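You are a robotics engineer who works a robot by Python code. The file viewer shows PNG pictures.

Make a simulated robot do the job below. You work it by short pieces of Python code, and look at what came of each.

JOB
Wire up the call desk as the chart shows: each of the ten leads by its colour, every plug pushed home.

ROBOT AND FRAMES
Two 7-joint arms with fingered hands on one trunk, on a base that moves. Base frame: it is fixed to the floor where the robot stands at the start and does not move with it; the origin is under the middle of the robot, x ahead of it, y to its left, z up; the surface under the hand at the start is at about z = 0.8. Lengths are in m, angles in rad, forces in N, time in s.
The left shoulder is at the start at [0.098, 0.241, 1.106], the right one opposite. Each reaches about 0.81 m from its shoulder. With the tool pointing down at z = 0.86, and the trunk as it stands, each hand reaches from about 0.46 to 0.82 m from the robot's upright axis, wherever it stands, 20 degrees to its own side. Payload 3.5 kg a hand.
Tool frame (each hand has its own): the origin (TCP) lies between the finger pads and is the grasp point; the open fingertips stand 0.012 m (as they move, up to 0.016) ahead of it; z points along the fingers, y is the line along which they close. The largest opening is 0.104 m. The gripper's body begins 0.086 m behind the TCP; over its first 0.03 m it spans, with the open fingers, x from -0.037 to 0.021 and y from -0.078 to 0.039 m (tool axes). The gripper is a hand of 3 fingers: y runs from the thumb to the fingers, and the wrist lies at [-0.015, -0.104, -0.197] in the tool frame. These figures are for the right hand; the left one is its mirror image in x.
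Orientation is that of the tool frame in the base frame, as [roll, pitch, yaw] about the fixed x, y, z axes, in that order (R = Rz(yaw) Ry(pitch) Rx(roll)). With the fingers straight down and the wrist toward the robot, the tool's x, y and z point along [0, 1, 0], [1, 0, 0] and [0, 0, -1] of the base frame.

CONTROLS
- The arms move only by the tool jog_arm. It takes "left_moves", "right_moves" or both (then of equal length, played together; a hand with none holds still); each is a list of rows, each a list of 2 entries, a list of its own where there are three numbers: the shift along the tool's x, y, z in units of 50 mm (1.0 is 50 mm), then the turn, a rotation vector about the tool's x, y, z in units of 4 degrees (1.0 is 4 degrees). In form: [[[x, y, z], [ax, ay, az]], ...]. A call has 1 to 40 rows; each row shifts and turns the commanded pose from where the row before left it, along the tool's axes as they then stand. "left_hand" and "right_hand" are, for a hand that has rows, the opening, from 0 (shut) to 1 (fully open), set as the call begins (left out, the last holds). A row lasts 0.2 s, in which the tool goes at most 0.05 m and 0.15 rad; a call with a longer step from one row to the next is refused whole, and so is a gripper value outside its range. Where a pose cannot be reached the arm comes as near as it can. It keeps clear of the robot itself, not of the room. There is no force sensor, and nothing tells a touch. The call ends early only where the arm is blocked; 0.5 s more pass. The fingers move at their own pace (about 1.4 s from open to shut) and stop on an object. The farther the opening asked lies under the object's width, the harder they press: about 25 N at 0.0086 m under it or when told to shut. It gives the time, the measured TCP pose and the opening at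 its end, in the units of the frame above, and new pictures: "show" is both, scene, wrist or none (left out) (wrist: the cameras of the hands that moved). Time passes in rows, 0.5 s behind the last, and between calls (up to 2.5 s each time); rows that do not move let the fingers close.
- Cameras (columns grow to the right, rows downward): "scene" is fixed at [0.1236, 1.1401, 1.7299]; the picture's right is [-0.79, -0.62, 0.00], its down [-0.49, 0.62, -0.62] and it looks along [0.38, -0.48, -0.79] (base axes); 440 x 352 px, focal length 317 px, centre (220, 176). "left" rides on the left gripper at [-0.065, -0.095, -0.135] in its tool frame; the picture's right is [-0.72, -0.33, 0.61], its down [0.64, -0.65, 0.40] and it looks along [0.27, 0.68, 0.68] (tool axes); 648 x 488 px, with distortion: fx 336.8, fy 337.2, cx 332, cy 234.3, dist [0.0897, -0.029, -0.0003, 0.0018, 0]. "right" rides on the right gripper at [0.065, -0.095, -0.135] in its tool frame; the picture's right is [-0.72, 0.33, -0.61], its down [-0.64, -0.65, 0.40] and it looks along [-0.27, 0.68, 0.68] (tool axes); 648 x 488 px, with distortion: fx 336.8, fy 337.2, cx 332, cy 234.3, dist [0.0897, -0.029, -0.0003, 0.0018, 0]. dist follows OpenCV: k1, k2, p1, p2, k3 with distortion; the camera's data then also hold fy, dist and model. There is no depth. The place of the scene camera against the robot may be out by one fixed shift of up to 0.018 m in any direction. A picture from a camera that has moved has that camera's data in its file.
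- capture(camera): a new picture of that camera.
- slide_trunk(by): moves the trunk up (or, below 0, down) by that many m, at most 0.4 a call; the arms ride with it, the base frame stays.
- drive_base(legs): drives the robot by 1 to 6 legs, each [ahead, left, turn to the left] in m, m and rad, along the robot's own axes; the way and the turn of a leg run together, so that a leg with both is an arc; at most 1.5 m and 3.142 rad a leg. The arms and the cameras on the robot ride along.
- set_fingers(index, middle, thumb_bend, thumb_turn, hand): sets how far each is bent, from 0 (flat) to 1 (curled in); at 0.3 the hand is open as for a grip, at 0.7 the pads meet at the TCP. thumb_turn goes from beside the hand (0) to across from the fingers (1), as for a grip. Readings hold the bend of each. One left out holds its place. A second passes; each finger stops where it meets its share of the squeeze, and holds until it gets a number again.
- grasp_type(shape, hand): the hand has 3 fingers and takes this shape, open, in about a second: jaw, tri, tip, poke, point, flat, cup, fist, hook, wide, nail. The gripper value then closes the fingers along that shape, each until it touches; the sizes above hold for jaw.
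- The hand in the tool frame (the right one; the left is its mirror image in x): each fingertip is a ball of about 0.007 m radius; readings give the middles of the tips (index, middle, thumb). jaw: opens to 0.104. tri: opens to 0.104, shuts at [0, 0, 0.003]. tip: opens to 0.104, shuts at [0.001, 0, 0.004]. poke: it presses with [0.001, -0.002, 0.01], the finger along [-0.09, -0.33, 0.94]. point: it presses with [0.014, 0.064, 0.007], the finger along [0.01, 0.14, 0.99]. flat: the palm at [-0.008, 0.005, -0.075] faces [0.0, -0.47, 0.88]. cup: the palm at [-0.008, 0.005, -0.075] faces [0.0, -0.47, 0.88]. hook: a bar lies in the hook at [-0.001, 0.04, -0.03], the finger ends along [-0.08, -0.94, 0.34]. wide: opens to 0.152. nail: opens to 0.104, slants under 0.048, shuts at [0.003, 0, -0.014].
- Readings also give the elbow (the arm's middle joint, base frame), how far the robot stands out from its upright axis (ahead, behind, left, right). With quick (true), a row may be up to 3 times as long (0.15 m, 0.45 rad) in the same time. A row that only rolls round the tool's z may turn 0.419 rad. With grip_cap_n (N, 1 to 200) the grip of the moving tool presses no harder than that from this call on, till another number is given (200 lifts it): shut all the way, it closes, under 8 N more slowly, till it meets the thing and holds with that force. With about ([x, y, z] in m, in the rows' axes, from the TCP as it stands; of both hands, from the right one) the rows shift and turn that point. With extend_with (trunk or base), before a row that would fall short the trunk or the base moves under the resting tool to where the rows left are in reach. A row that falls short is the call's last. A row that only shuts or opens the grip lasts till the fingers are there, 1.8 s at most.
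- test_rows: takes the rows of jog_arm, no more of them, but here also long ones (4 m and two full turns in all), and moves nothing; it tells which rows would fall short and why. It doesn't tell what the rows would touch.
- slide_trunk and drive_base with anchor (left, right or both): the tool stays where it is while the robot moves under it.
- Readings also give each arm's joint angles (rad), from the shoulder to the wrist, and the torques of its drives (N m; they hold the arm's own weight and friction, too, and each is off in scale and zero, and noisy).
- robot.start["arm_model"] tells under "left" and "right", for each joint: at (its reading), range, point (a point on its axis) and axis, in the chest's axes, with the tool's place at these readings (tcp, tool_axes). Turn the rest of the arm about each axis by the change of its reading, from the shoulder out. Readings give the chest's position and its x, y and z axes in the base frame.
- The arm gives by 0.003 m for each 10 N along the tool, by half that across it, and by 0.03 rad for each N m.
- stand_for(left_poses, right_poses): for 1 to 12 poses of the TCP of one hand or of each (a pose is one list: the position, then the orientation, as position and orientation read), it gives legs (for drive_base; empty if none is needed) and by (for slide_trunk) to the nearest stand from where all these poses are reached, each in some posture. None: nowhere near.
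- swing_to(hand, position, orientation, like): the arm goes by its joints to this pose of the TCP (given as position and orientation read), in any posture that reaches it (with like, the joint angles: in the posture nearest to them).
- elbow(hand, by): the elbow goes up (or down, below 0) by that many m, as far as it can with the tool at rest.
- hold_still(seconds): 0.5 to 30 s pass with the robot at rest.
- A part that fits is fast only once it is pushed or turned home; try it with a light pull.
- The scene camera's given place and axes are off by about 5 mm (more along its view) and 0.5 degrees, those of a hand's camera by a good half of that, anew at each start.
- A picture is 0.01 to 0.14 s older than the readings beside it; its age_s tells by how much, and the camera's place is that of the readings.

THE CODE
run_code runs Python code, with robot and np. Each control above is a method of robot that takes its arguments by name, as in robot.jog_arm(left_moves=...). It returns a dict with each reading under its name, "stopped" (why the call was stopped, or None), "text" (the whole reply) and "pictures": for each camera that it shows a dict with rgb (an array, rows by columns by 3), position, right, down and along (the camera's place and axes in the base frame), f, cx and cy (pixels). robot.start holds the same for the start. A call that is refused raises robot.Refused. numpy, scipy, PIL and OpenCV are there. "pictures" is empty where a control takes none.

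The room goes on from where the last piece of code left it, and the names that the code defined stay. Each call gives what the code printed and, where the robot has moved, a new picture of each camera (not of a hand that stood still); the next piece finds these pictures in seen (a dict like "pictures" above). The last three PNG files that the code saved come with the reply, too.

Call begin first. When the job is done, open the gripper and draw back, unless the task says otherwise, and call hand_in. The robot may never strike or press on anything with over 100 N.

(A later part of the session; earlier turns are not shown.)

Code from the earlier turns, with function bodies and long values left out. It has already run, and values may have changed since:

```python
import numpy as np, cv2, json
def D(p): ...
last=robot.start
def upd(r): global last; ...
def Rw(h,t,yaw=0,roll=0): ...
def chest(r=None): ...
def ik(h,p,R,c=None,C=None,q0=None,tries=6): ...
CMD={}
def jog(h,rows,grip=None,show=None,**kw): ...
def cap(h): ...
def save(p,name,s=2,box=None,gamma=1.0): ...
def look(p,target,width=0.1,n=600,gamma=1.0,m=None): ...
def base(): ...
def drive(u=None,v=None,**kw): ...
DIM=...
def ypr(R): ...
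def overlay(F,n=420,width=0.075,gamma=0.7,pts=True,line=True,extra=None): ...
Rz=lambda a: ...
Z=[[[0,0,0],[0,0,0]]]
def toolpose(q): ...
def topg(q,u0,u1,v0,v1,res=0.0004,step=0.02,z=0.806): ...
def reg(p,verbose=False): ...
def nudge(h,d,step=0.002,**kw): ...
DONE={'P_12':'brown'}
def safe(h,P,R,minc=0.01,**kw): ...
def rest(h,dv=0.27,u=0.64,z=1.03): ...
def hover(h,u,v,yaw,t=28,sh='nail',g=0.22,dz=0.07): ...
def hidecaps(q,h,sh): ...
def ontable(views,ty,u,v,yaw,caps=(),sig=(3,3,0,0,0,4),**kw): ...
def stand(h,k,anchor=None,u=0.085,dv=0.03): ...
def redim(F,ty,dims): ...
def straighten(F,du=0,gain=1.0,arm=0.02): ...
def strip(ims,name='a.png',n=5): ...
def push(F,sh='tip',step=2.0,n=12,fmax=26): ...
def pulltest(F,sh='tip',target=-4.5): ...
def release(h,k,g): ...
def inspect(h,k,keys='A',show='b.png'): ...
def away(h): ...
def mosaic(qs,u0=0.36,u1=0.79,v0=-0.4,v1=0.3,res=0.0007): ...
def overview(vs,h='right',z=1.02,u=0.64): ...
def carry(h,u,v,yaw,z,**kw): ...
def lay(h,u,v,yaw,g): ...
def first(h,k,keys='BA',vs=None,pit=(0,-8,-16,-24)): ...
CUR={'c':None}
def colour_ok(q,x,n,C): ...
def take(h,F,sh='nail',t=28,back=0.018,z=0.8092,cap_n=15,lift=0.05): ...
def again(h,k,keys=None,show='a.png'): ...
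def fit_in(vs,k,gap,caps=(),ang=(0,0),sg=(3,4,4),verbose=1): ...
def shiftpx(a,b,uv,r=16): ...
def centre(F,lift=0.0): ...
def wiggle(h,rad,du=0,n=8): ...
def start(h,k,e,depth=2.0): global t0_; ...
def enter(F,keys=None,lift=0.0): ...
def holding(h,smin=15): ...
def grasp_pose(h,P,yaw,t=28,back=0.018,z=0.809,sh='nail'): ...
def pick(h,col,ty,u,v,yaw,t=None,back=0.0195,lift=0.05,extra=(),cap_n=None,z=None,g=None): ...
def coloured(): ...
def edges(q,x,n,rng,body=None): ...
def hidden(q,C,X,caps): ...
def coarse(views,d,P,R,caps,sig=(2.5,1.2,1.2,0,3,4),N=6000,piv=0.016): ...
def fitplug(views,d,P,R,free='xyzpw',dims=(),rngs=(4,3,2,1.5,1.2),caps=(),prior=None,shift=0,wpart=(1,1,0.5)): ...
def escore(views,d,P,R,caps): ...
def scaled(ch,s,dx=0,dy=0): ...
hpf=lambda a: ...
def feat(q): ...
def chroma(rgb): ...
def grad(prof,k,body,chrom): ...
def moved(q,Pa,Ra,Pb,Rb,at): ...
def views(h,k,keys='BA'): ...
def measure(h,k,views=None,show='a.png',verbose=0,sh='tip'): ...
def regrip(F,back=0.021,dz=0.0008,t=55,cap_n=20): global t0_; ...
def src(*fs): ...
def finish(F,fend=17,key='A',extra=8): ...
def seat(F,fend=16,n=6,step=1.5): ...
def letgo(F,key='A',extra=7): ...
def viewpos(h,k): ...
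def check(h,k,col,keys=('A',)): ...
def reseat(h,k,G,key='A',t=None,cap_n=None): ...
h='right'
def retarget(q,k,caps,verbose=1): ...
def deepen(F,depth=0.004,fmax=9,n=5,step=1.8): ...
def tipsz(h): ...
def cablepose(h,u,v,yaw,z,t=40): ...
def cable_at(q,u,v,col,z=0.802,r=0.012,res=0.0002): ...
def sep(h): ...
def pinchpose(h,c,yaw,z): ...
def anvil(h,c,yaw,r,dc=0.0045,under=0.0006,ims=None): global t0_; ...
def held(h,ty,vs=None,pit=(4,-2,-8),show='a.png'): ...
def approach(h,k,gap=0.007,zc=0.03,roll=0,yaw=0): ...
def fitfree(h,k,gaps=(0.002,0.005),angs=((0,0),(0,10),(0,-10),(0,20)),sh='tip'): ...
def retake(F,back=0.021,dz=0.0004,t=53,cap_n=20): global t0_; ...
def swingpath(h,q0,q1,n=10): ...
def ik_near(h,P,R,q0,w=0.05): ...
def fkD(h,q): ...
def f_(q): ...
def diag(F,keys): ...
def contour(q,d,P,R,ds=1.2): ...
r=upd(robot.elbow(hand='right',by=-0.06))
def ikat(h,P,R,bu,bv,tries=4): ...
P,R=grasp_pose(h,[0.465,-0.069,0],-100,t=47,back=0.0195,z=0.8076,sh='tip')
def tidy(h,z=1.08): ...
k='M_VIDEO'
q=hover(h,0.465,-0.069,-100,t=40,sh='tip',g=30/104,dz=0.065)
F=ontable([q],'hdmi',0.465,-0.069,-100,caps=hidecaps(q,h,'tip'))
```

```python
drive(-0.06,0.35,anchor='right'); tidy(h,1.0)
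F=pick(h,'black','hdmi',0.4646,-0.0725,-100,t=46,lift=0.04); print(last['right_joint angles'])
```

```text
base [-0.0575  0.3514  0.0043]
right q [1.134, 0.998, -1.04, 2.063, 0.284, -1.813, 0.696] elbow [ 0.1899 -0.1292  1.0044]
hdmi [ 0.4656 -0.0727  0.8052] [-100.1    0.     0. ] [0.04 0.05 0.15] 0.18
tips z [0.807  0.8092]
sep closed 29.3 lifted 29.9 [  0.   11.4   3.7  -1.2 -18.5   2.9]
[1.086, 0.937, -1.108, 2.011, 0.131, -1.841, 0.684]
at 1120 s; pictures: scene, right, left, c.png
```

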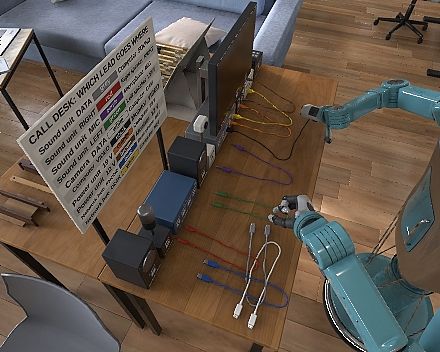

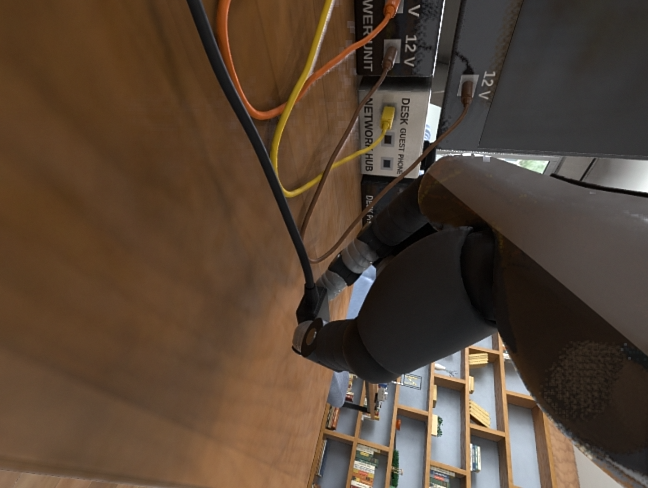

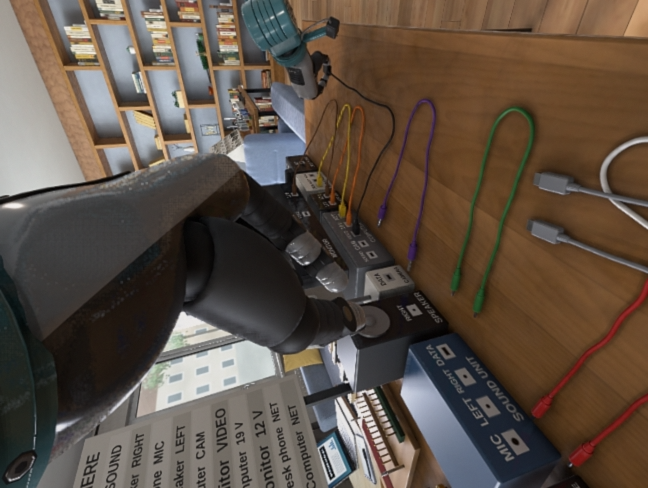

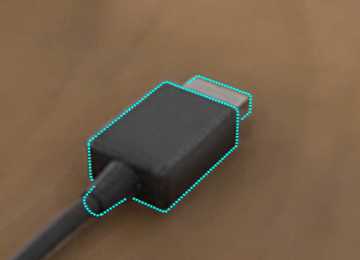

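```python
carry(h,0.52,-0.02,-60,0.89); print(last['right_joint angles'])
drive(-0.03,0.12,anchor='right'); carry(h,0.62,0.01,-15,0.92); print(last['right_joint angles'],sep(h))
carry(h,0.67,0.016,0,0.925); stand(h,k,'right'); tidy(h)
approach(h,k,zc=0.0); jog(h,Z,0.0,grip_cap_n=200)
F=first(h,k,['B','A'],pit=(4,-2,-8))
```

```text
[1.127, 1.161, -1.065, 2.18, 0.339, -1.23, 0.29]
base [-0.0339  0.1244 -0.0067]
[1.403, 0.696, -1.223, 1.881, 0.733, -0.864, -0.314] 30.09019773946326
base [0.0826 0.0446 0.0023]
right q [1.684, 0.684, -1.571, 2.04, 0.791, -0.703, -0.173] elbow [ 0.435  -0.3649  1.0805]
hand shift between views [ 0.27 -0.15 -0.01]
scores [(69, -4), (70, -4), (72, -4)]
tip [0.7679 0.0173 0.9225] ypr [ 4.9 -4.4 -0.3] sd [0.07 0.12 0.06 0.21 0.16 0.28] pinch in plug [-19.9  -2.    3.9] med 0.15
==> tip - socket (mm) [-6.84  1.04  0.84] n [8, 1, 3]
at 1143 s; pictures: scene, right, left, a.png
```

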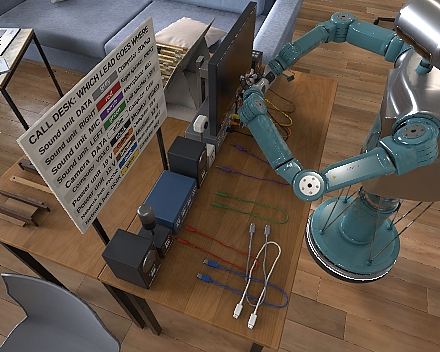

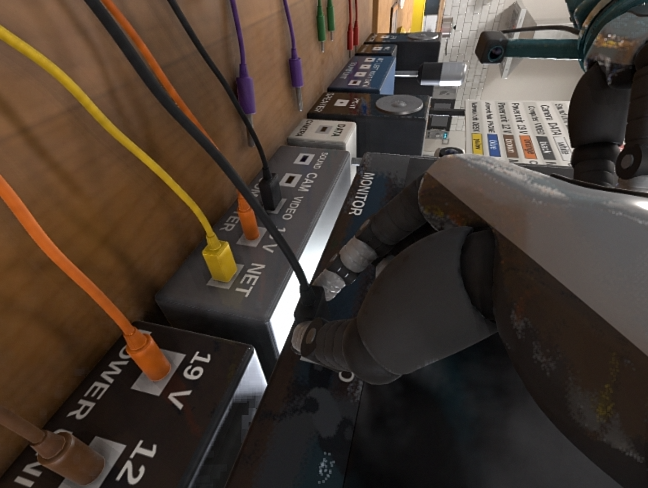

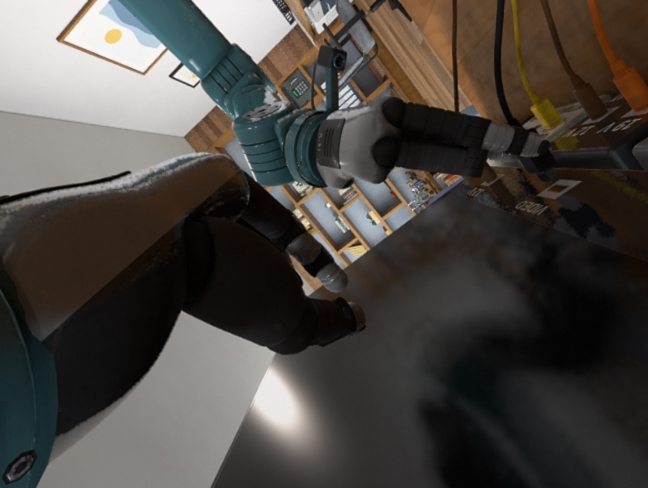

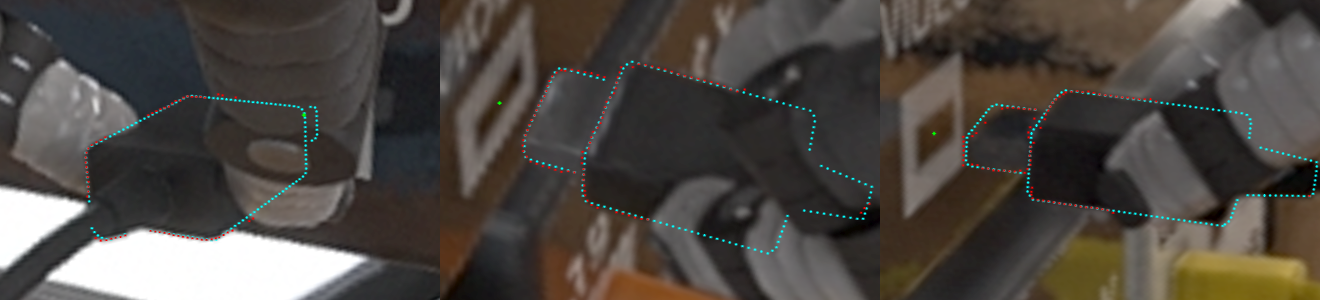

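```python
F=enter(F,['B','A'],lift=0.0001)
if F['in']: F=push(F)
else: save(F['im'],'a.png',1)
```

```text
hand shift between views [-0.05  0.36  0.05]
tip [0.7702 0.0151 0.9233] ypr [-1.  -1.5 -1.4] sd [0.06 0.09 0.08 0.22 0.16 0.27] pinch in plug [-19.6  -0.9   2.8] med 0.14
==> tip - socket (mm) [-4.61 -1.19  1.65] n [9, 1, 2]
  bias spread [-0.3  0.5  0.1 -0.1  0.4 -0.5 -0.2  0.2]
 gap 8.2 ang [-1.6 -1.2] F [ 2.1 -0.9  0.6] give 1.2 pinch [-18.9  -0.6   3.5] sep 29.8 x [ 1.5 -2.3] med 0.17
in
 gap 7.4 ang [ 0.1 -0.4] F [ 4.9  1.  -0.3] give 2.2 pinch [-18.7  -1.5   3.6] sep 27.1 x [ 1.  -2.1] med 0.15
 gap 7.3 ang [-0.4  0.3] F [ 6.8  0.9 -0.2] give 3.6 pinch [-18.3  -1.4   3.8] sep 27.1 x [ 1.  -2.1] med 0.22
 gap 6.4 ang [-1.3  0. ] F [10.2  1.4 -1.2] give 4.2 pinch [-17.7  -1.2   3.9] sep 27.1 x [ 1.  -2.1] med 0.22
 gap 5.8 ang [-0.7 -0.1] F [11.6  0.8 -1.1] give 5.4 pinch [-18.   -1.3   3.7] sep 27.4 x [ 2.2 -2.1] med 0.21
 gap 4.9 ang [-0.8  0.4] F [13.4 -0.1 -0.7] give 6.3 pinch [-18.2  -1.1   3.4] sep 26.9 x [ 2.2 -1.2] med 0.12
 gap 1.2 ang [0.5 0.5] F [ 9.8 -0.7 -0.3] give 4.7 pinch [-18.3  -1.1   3.5] sep 26.9 x [ 2.2 -1.2] med 0.16
 gap 1.0 ang [0.2 0.3] F [15.   1.2 -1.1] give 6.2 pinch [-17.5  -1.8   3.3] sep 28.6 x [ 2.2 -1.9] med 0.14
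 gap 1.0 ang [0.1 0.1] F [16.   1.5 -0.4] give 7.0 pinch [-17.1  -1.5   3.3] sep 28.6 x [ 2.2 -1.9] med 0.16
at 1156 s; pictures: scene, right, b.png, a.png
```

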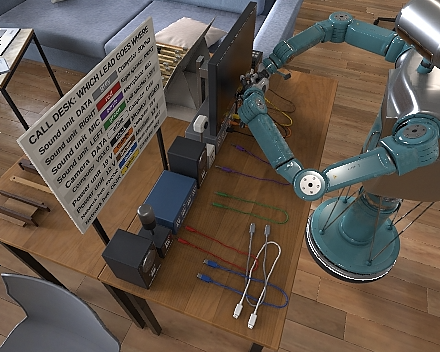

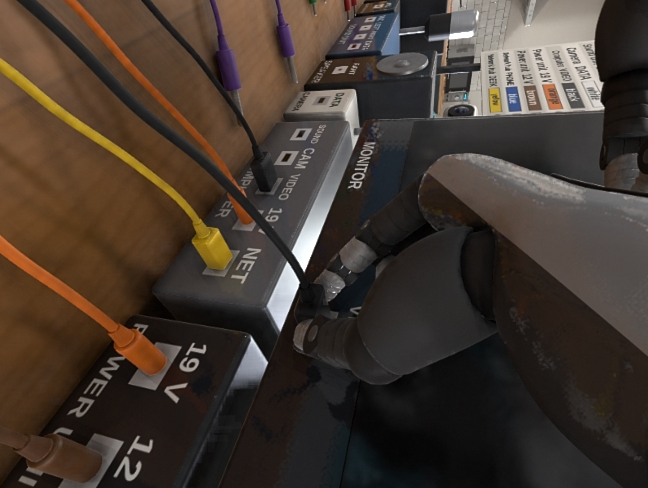

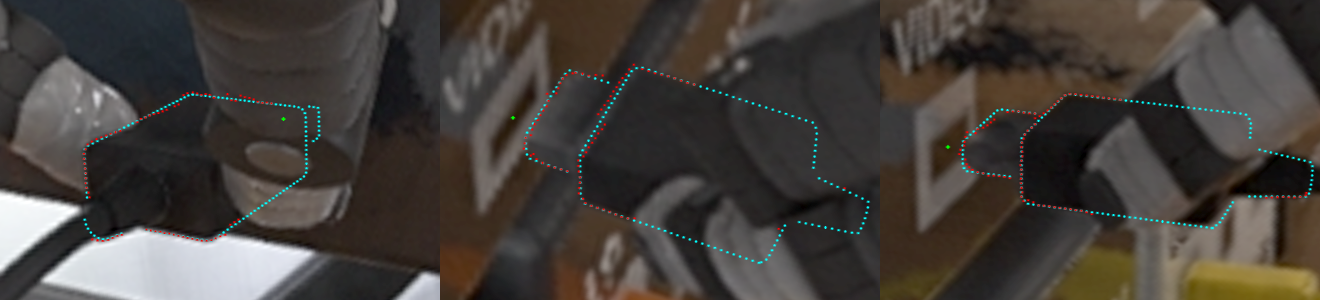

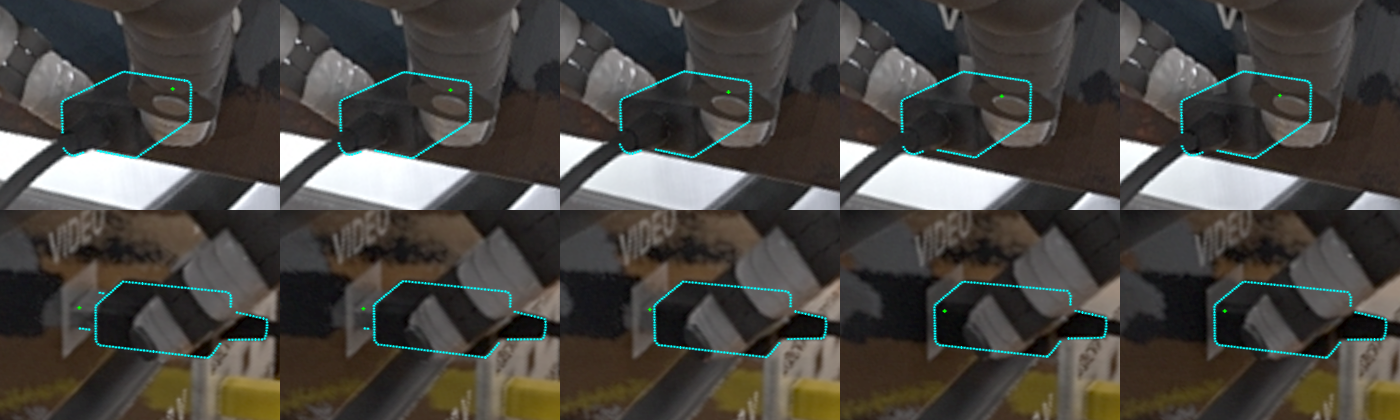

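```python
F=seat(F,21,4); G=letgo(F,'A'); G=inspect(h,k,['A','B'])
```

```text
gap 1.0 ang [ 1.2 -0.2] F [18.3  1.6 -0.6] give 7.9 pinch [-15.9  -1.6   3.9] sep 28.1 x [ 0.3 -1.9] med 0.15
 gap 1.0 ang [ 0.5 -0.3] F [18.9  1.6 -0.7] give 8.1 pinch [-16.7  -0.7   3.9] sep 27.8 x [1.4 0.6] med 0.20
 gap 0.6 ang [ 1.3 -0.4] F [20.4  1.3 -0.8] give 8.2 pinch [-15.7  -0.4   4.2] sep 27.8 x [1.4 0.6] med 0.18
 gap 1.6 ang [-0.  -0.2] F [20.8  2.  -1.7] give 8.5 pinch [-14.1  -1.4   4. ] sep 26.9 x [0.7 2.7] med 0.18
 gap 0.6 ang [ 0.2 -0.1] F [12.5  0.2 -0. ] give 4.6 pinch [-14.7  -1.5   3.5] sep 27.4 x [0.7 1.5] med 0.14
    M_VIDEO gap 0.6 yaw,pitch [ 0.7 -0.3] med 0.21
hand shift between views [-0.    0.21 -0.16]
    M_VIDEO gap 0.6 yaw,pitch [ 0.6 -0.3] med 0.18
at 1166 s; pictures: scene, right, left, b.png
```

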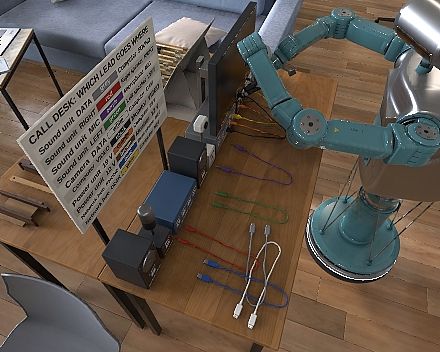

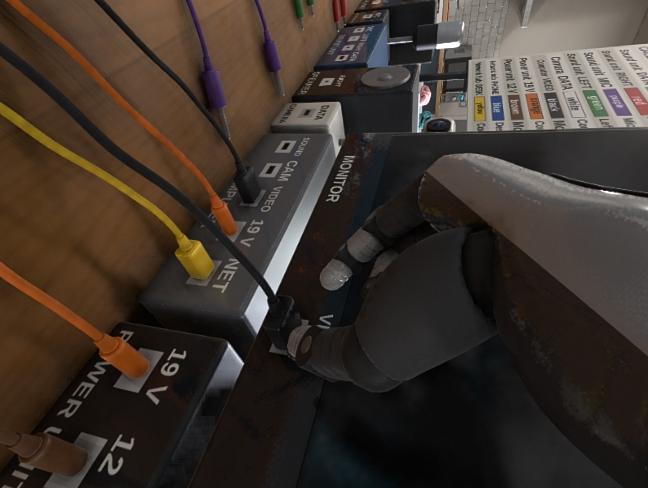

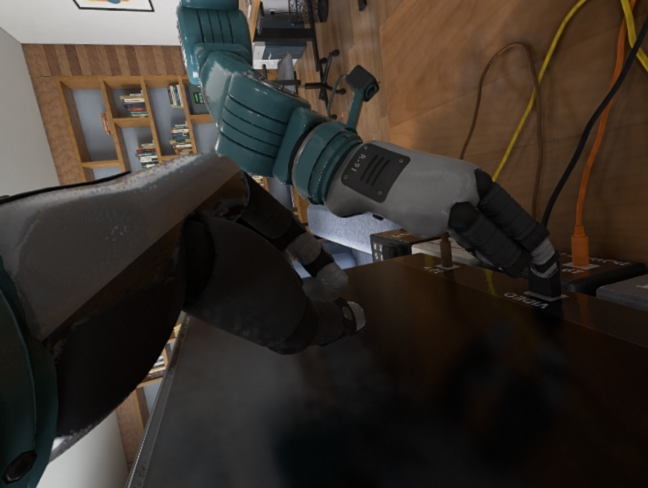

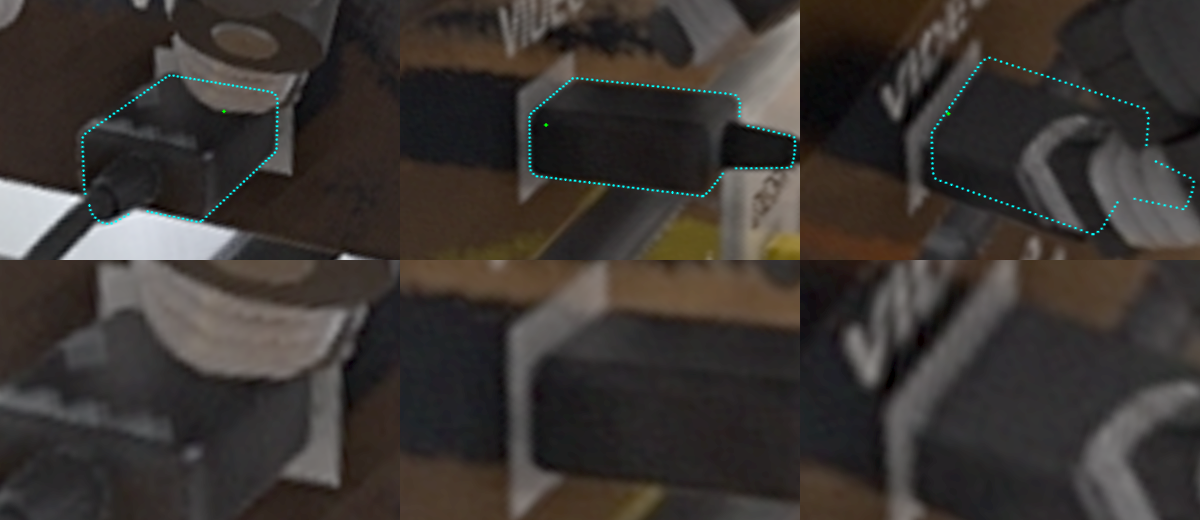

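```python
DONE['M_VIDEO']='black'; away(h); rest('left',0.27,0.62,1.05); rest('right',0.2,0.62,1.03)
drive(0.03,0.55)
qs=overview([0.2,0.38,0.55],z=1.02,u=0.58)
safe('left',[0.58,0.9,1.02],Rw('left',12,10)); qs.append(reg(cap('left'))); safe('right',[0.58,0.35,1.02],Rw('right',12,-10)); safe('left',[0.55,0.72,1.02],Rw('left',5,10)); qs.append(reg(cap('left')))
save(mosaic(qs,0.36,0.79,0.05,0.88,0.0006),'a.png',1)
```

```text
base [ 0.0305  0.5501 -0.0037]
at 1187 s; pictures: scene, right, left, a.png
```

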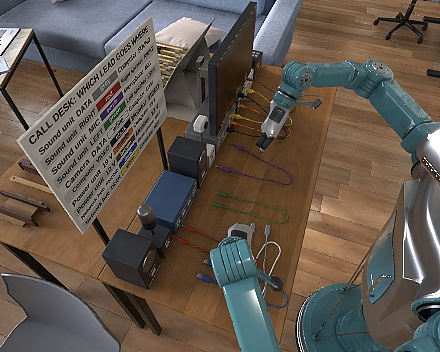

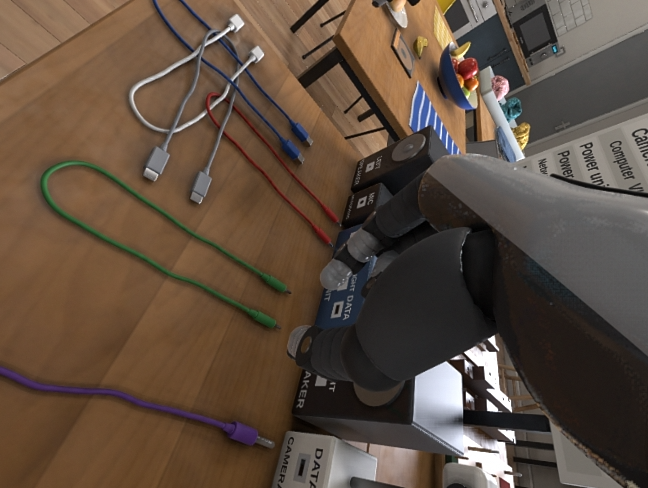

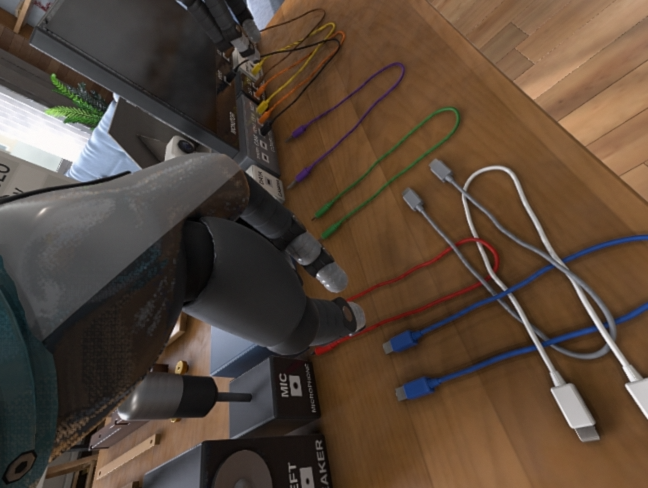

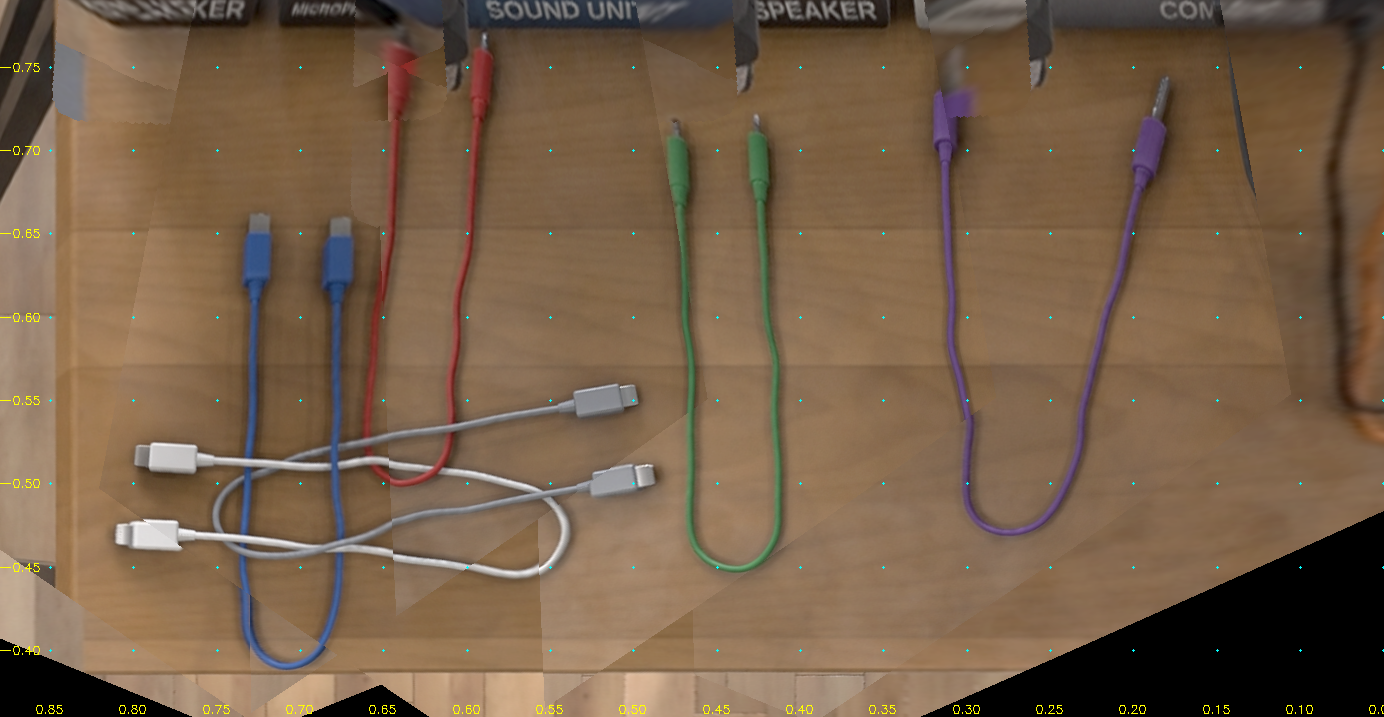

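```python
rest('left',0.38,0.55,1.08); drive(-0.08,0.72)
qs=[]
for P in ([0.53,0.60,0.90],[0.52,0.68,0.90]):
    safe('right',P,Rw('right',5,-10)); qs.append(reg(cap('right')))
save(topg(qs[0],0.42,0.57,0.52,0.78,0.0002,z=0.805),'a.png',1); save(topg(qs[1],0.42,0.57,0.56,0.82,0.0002,z=0.805),'b.png',1)
```

```text
base [-0.083   0.7138 -0.0037]
at 1194 s; pictures: scene, right, left, a.png, b.png
```

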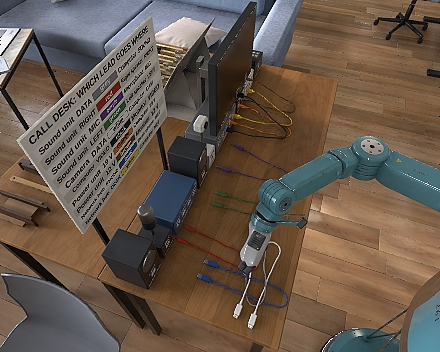

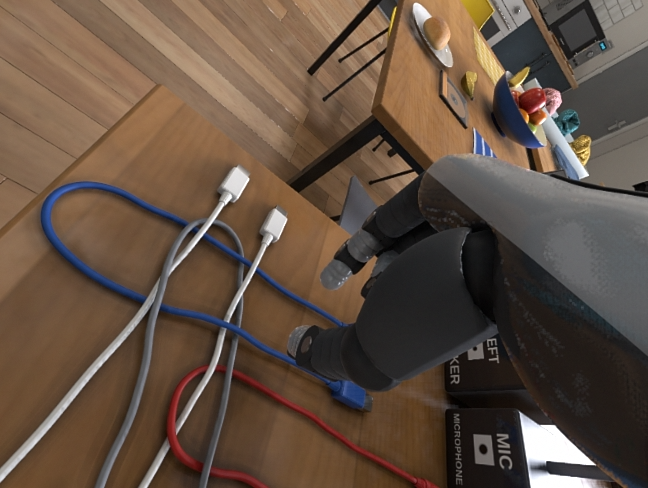

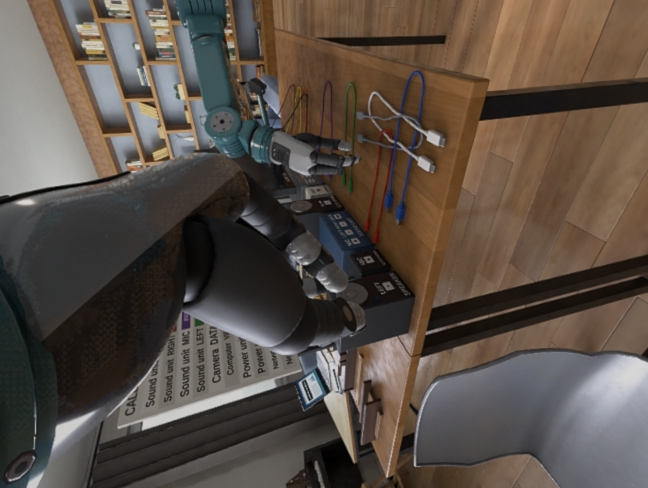

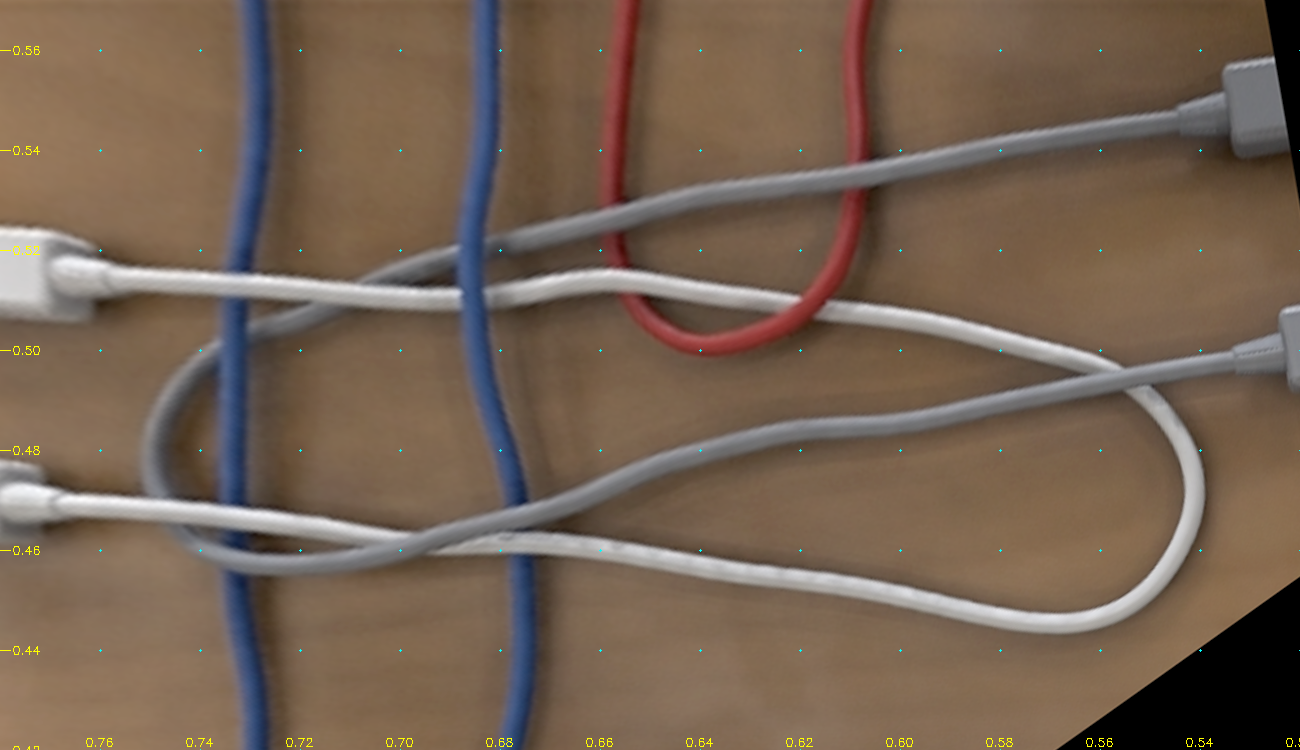

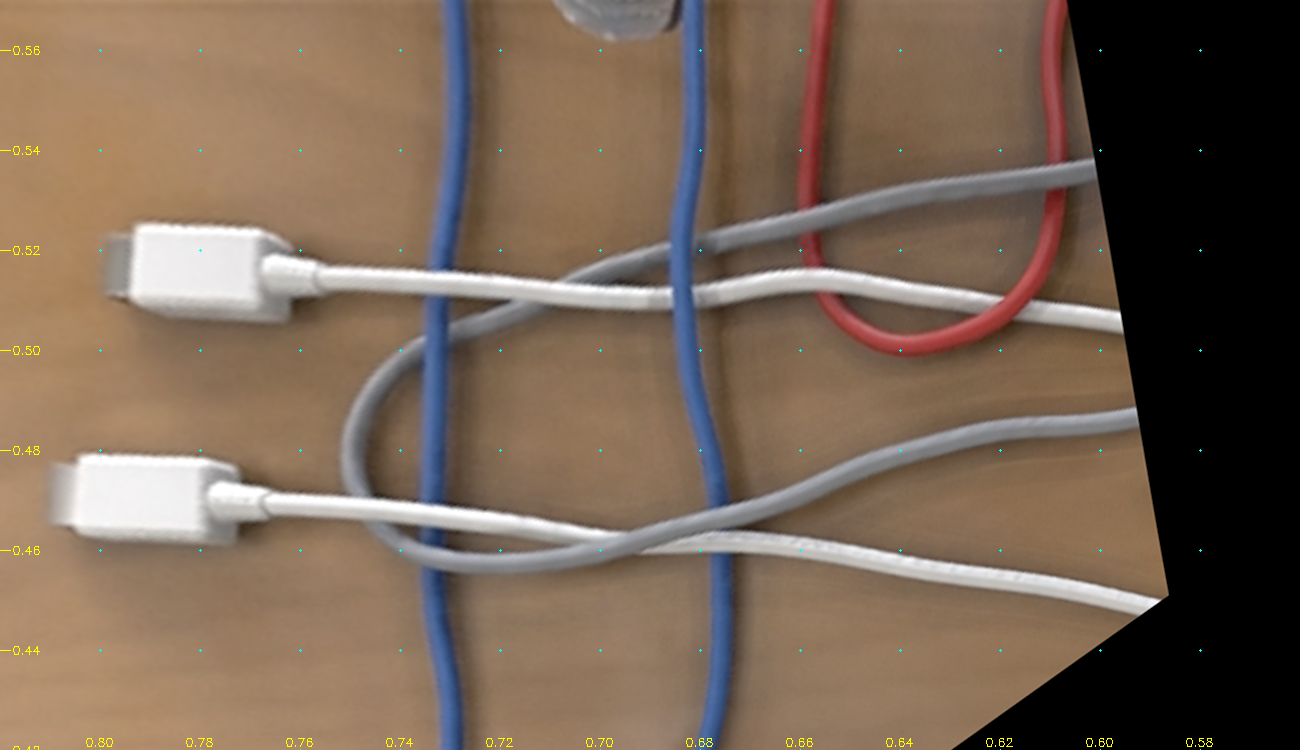

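```python
CUR['c']='white'; DIM['usb'].update(L=27.3,w=16,h=9,pl=11,s0=7,s1=4.6,sl=10)
safe('right',[0.52,0.74,0.90],Rw('right',25,-40)); q2=reg(cap('right'))
safe('right',[0.50,0.50,0.90],Rw('right',15,-30)); q3=reg(cap('right'))
safe('right',[0.50,0.44,0.88],Rw('right',20,20)); q4=reg(cap('right'))
print([q['n'] for q in (qs[0],qs[1],q2,q3,q4)])
def dimfit(vs,ty,u,v,yaw,dims=('L','w','h','pl','pw','ph')):
    G=ontable(vs,ty,u,v,yaw)
    for i in range(2): G=fitplug(vs,G['d'],G['P'],G['R'],free='xyzw',dims=dims,rngs=(3,2,1.5,1.2),shift=1.0)
    print({a:round(float(G['d'][a]),2) for a in dims},G['P'],ypr(G['R']),G['sd'].round(2),round(G['med'],2)); return G
G=dimfit([qs[1],q2],'usb',0.469,0.801,90); save(overlay(G,400,0.07)[50:-50],'a.png',1)
CUR['c']='grey'; G=dimfit([q3,q4],'usb',0.503,0.498,-80); save(overlay(G,400,0.07)[50:-50],'b.png',1)
```

```text
[3, 4, 0, 0, 0]
usb [0.4723 0.8042 0.8045] [88.3  0.   0. ] [0.21 0.37 0.1 ] 0.19
{'L': 27.12, 'w': 16.6, 'h': 2.74, 'pl': 9.1, 'pw': 1.66, 'ph': 15.73} [0.4597 0.7977 0.8257] [89.4  0.   0. ] [0.78 0.74 1.64 0.1  0.31 0.24 0.27 0.39 0.34 0.7 ] 0.08
usb [0.5057 0.5038 0.8045] [-80.4   0.    0. ] [0.39 0.65 0.18] 0.19
{'L': 27.52, 'w': 16.59, 'h': 7.66, 'pl': 9.44, 'pw': 10.47, 'ph': 15.21} [0.5059 0.5029 0.8034] [-80.8   0.    0. ] [0.89 0.88 1.46 0.21 0.44 0.46 0.69 0.37 0.19 0.33] 0.08
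at 1200 s; pictures: scene, right, a.png, b.png
```

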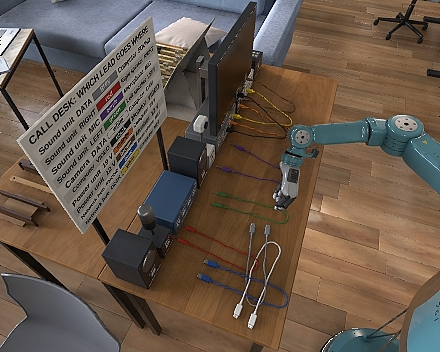

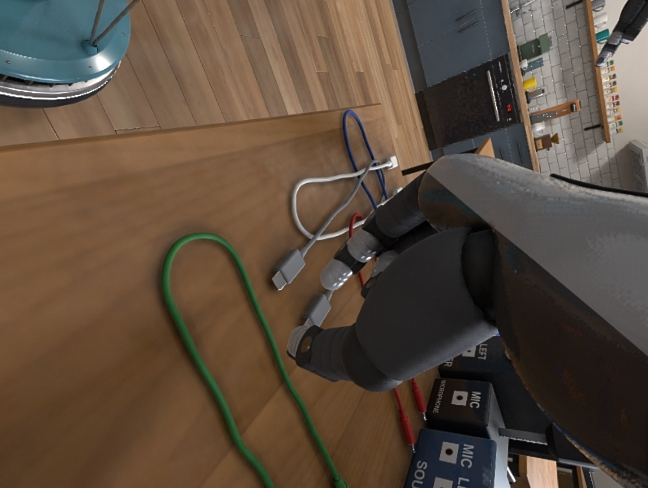

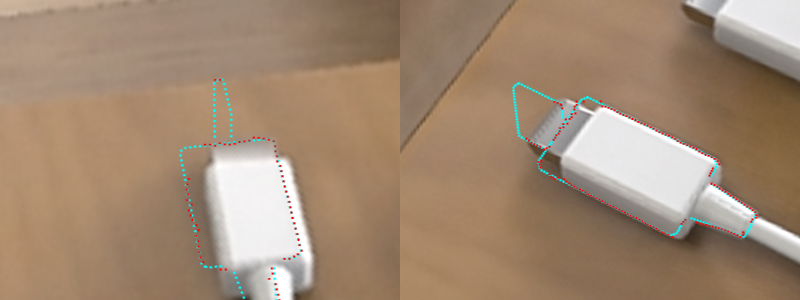

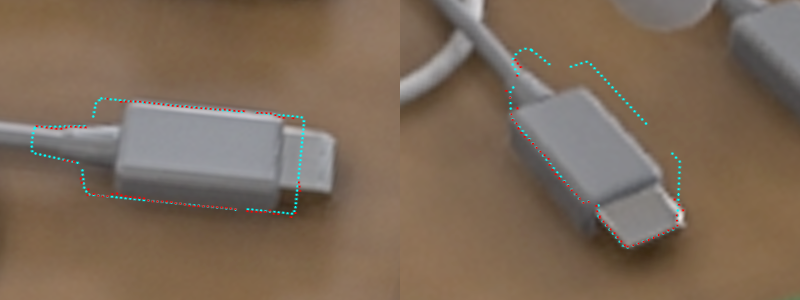

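```python
DIM['usb'].update(L=27.3,w=16,h=10,pl=9.5,pw=12,ph=4.5)
def tryfit(vs,ty,u,v,yaw,dims=('L','w','h','pl'),shift=0.7):
    d=DIM[ty]; best=None
    for du in (-0.002,0.002):
        for dv in (-0.002,0.002):
            P0,R0=coarse(vs,d,np.array([u+du,v+dv,0.8+d['h']/2000]),Rz(yaw),(),np.array((1.2,1.2,0,0,0,2)),N=3000); s=escore(vs,d,P0,R0,())
            if best is None or s>best[0]: best=(s,P0,R0)
    def prior(P,R,dd): return np.array([(P[2]-0.8-dd['h']/2000)/0.0001])
    G=fitplug(vs,d,best[1],best[2],free='xyzw',dims=dims,rngs=(2.5,2,1.5,1.2),shift=shift,prior=prior)
    print(round(best[0]),{a:round(float(G['d'][a]),2) for a in dims},G['P'],ypr(G['R']),G['sd'].round(2),round(G['med'],2),G['SH'].round(1).ravel()); return G
CUR['c']='grey'; G=tryfit([q3,q4],'usb',0.503,0.496,-81); save(overlay(G,500,0.06)[50:-50],'b.png',1)
CUR['c']='white'; G=tryfit([q2],'usb',0.469,0.800,89); save(overlay(G,500,0.06)[50:-50],'a.png',1)
```

```text
35 {'L': 27.57, 'w': 15.88, 'h': 7.73, 'pl': 7.51} [0.4913 0.4942 0.8039] [-79.4   0.    0. ] [1.   0.48 0.2  0.19 0.22 0.2  0.34 0.2 ] 0.12 [17.4 -0.   6.8 13.1]
47 {'L': 27.25, 'w': 15.19, 'h': 9.07, 'pl': 8.56} [0.4676 0.8083 0.8045] [89.2  0.   0. ] [0.72 1.22 0.15 0.1  0.11 0.15 0.24 0.08] 0.09 [ 4.3 15.9]
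at 1200 s; pictures: b.png, a.png
```

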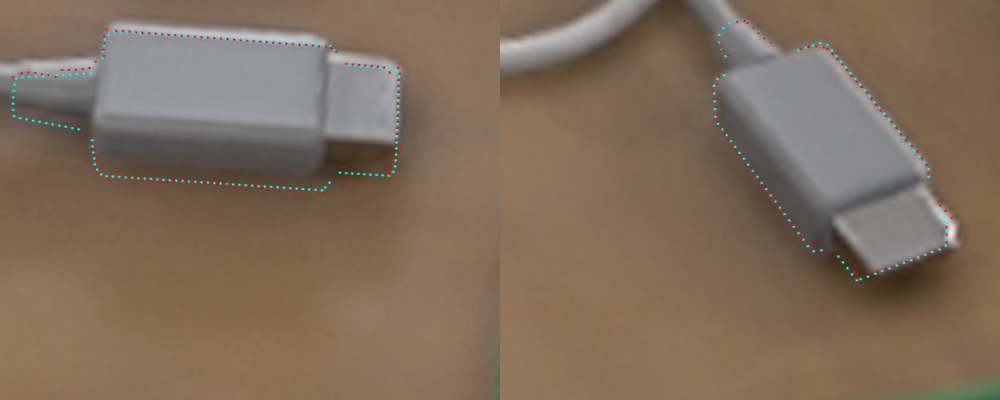

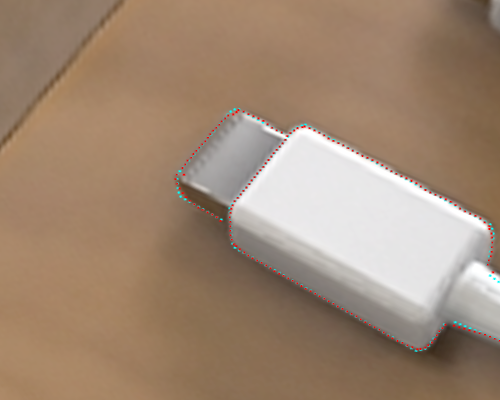

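```python
DIM['usb'].update(L=27.3,w=15.6,h=9,pl=9,pw=12,ph=4.5)
def tryfit(vs,ty,u,v,yaw,dims=(),sp=0.004,show=None):
    d=DIM[ty]; best=None
    for du in (-sp,0,sp):
        for dv in (-sp,0,sp):
            P0,R0=coarse(vs,d,np.array([u+du,v+dv,0.8+d['h']/2000]),Rz(yaw),(),np.array((1.5,1.5,0,0,0,2.5)),N=1500); s=escore(vs,d,P0,R0,())
            if best is None or s>best[0]: best=(s,P0,R0)
    def prior(P,R,dd): return np.array([(P[2]-0.8-dd['h']/2000)/0.0003])
    G=fitplug(vs,d,best[1],best[2],free='xyzw' if dims else 'xyw',dims=dims,rngs=(2.5,2,1.5,1.2),shift=0,prior=prior); G['yaw']=ypr(G['R'])[0]
    print(round(best[0]),{a:round(float(G['d'][a]),2) for a in dims},G['P'],ypr(G['R']),round(G['med'],2)); return G
ims=[]
CUR['c']='grey'
for q in (q3,q4): G=tryfit([q],'usb',0.503,0.496,-81,('w','h','pl')); ims.append(overlay(G,330,0.06)[30:-30])
CUR['c']='white'
for q in (qs[1],q2): G=tryfit([q],'usb',0.469,0.802,89,('w','h','pl')); ims.append(overlay(G,330,0.06)[30:-30])
save(np.hstack(ims),'a.png',1)
```

```text
46 {'w': 16.69, 'h': 7.18, 'pl': 9.49} [0.5054 0.4971 0.8038] [-80.8   0.    0. ] 0.15
33 {'w': 15.67, 'h': 8.62, 'pl': 7.7} [0.5032 0.4954 0.8044] [-80.3   0.    0. ] 0.11
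37 {'w': 15.84, 'h': 8.23, 'pl': 6.46} [0.471  0.803  0.8041] [87.5  0.   0. ] 0.13
77 {'w': 15.74, 'h': 8.5, 'pl': 8.4} [0.4704 0.8003 0.8049] [89.  0.  0.] 0.15
at 1200 s; pictures: a.png
```

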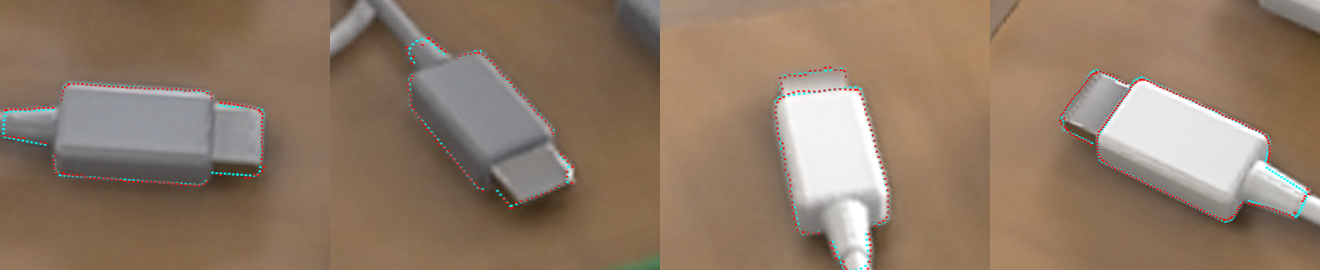

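```python
DIM['usb'].update(L=27.3,w=15.9,h=8.4,pl=9.2)
h='right'; CUR['c']='white'
drive(-0.04,0.70); tidy(h)
safe(h,[0.50,0.66,0.92],Rw(h,35,40))
q=hover(h,0.4704,0.8005,89,t=40,sh='tip',g=26/104,dz=0.06); print(last['right_joint angles'],q['n'])
F=tryfit([q],'usb',0.4704,0.8005,89,sp=0.002); save(overlay(F,400,pts=False)[50:-50],'c.png',1)
```

```text
base [-0.0317  0.6982 -0.0007]
right q [1.731, 0.949, -1.606, 1.332, 2.244, -1.21, -1.817] elbow [0.2631 0.2301 1.0948]
[1.593, -0.031, -1.445, 0.709, 2.293, -1.667, -2.621] 0
47 {} [0.4689 0.8021 0.8042] [83.5  0.   0. ] 0.16
at 1206 s; pictures: scene, right, left, c.png
```

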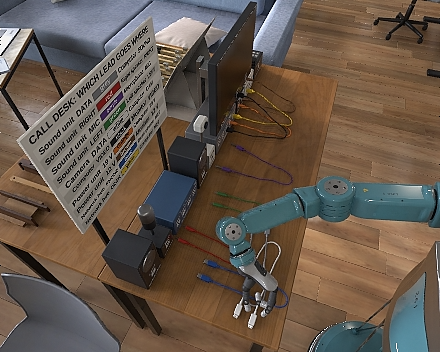

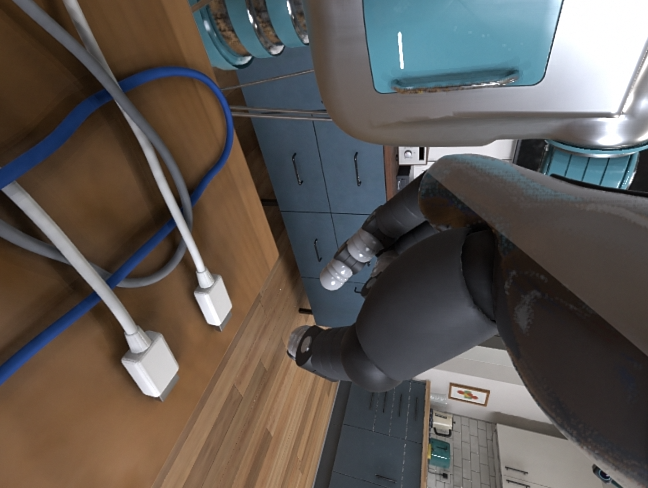

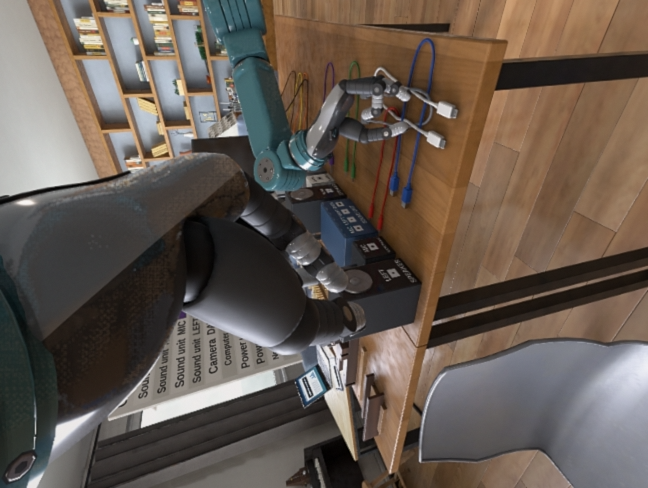

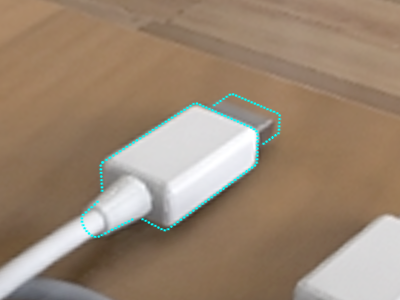

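```python
F['P']=np.array([0.4698,0.801,0.8042]); F['yaw']=87
take(h,F,sh='tip',t=52,back=0.0175,z=0.8055,cap_n=15,lift=0.03); print(last['right_joint angles'])
q=reg(cap(h)); P,R=toolpose(q); save(np.hstack([look(q,P,0.06,450,0.7)['rgb'],look(reg(cap('left')),P,0.12,450,0.7)['rgb']]),'a.png',1)
```

```text
tips z [0.8062 0.8078]
sep closed 25.3 lifted 25.5 [  0.2  12.2   4.1  -1.  -13.3   3.1]
[1.466, 0.056, -1.433, 0.766, 2.358, -1.539, -2.81]
at 1213 s; pictures: scene, right, a.png
```

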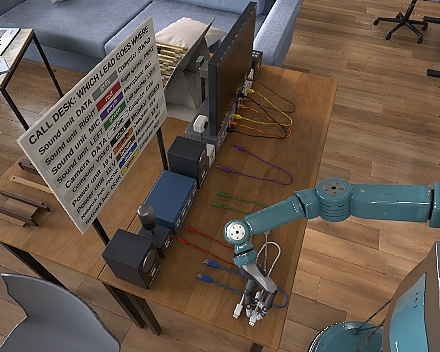

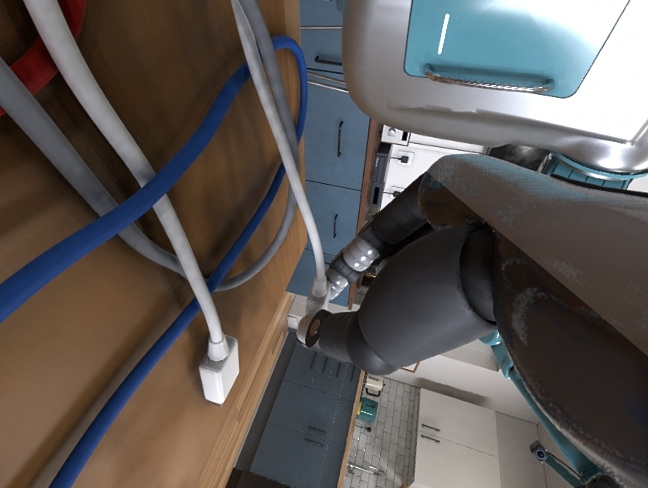

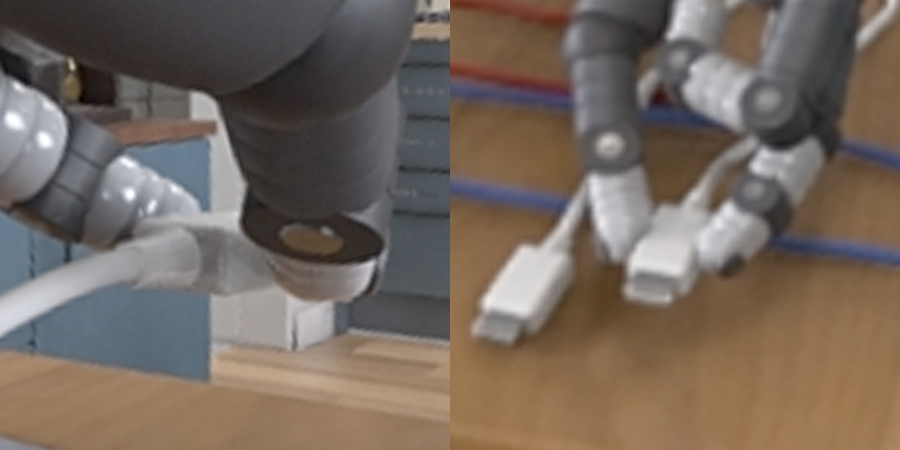

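```python
def sc(u0=0.36,u1=0.79,v0=0.2,v1=0.86,res=0.0009):
    q=robot.capture(camera='scene')['pictures']['scene']; return q
def lview(T,w=0.4,n=500,m=340,o='left'): return look(reg(cap(o)),T,w,n,0.7,m)['rgb']
ims=[]
for u,v,yw,z in ((0.54,0.77,45,0.87),(0.58,0.67,0,0.89),(0.58,0.55,-25,0.89),(0.56,0.44,-45,0.88)):
    carry(h,u,v,yw,z); print(sep(h),last['right_joint angles']); ims.append(lview([0.52,0.66,0.81]))
    if not holding(h): break
save(np.vstack([np.hstack(ims[:2]),np.hstack(ims[2:])]) if len(ims)==4 else np.hstack(ims),'a.png',1)
```

```text
25.076084223817723 [1.489, 0.459, -1.484, 1.473, 2.192, -0.684, -2.138]
23.844915600605507 [2.316, 0.284, -2.566, 1.941, 2.714, 0.515, -1.62]
Traceback (most recent call last):
  File "code180", line 6, in <module>
    carry(h,u,v,yw,z); print(sep(h),last['right_joint angles']); ims.append(lview([0.52,0.66,0.81]))
    ~~~~~^^^^^^^^^^^^
  File "code68", line 11, in carry
    G=GR[h]; P,R=grasp_pose(h,[u,v,0],yaw,t=G['t'],back=G['back'],z=z,sh=G['sh']); kw.setdefault('step',0.02); kw.setdefault('astep',0.08); safe(h,P,R,**kw)
                                                                                                                                            ~~~~^^^^^^^^^^^^
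  File "code58", line 10, in safe
    kw.setdefault('quiet',True); return goto(h,P,R,**kw)
                                        ~~~~^^^^^^^^^^^^
  File "code6", line 8, in goto
    if 'every row is in reach' not in t['text']: raise RuntimeError('TEST: '+t['text'][:600])
                                                 ^^^^^^^^^^^^^^^^^^^^^^^^^^^^^^^^^^^^^^^^^^^^
RuntimeError: TEST: right hand would fall short: row 3, 4, 5, 6 (row 3: joint 3, 5 at its end (1 is at the shoulder); short by 0.018 m and 0.087 rad; another posture of the arm reaches the last pose; with extend_with the robot looks for a place from which the rows are in reach)
right fingertips at the last pose, as now bent (base frame): [[0.363, 0.716, 0.89], [0.317, 0.704, 0.935], [0.361, 0.691, 0.891]]
at 1219 s; pictures: scene, right
```

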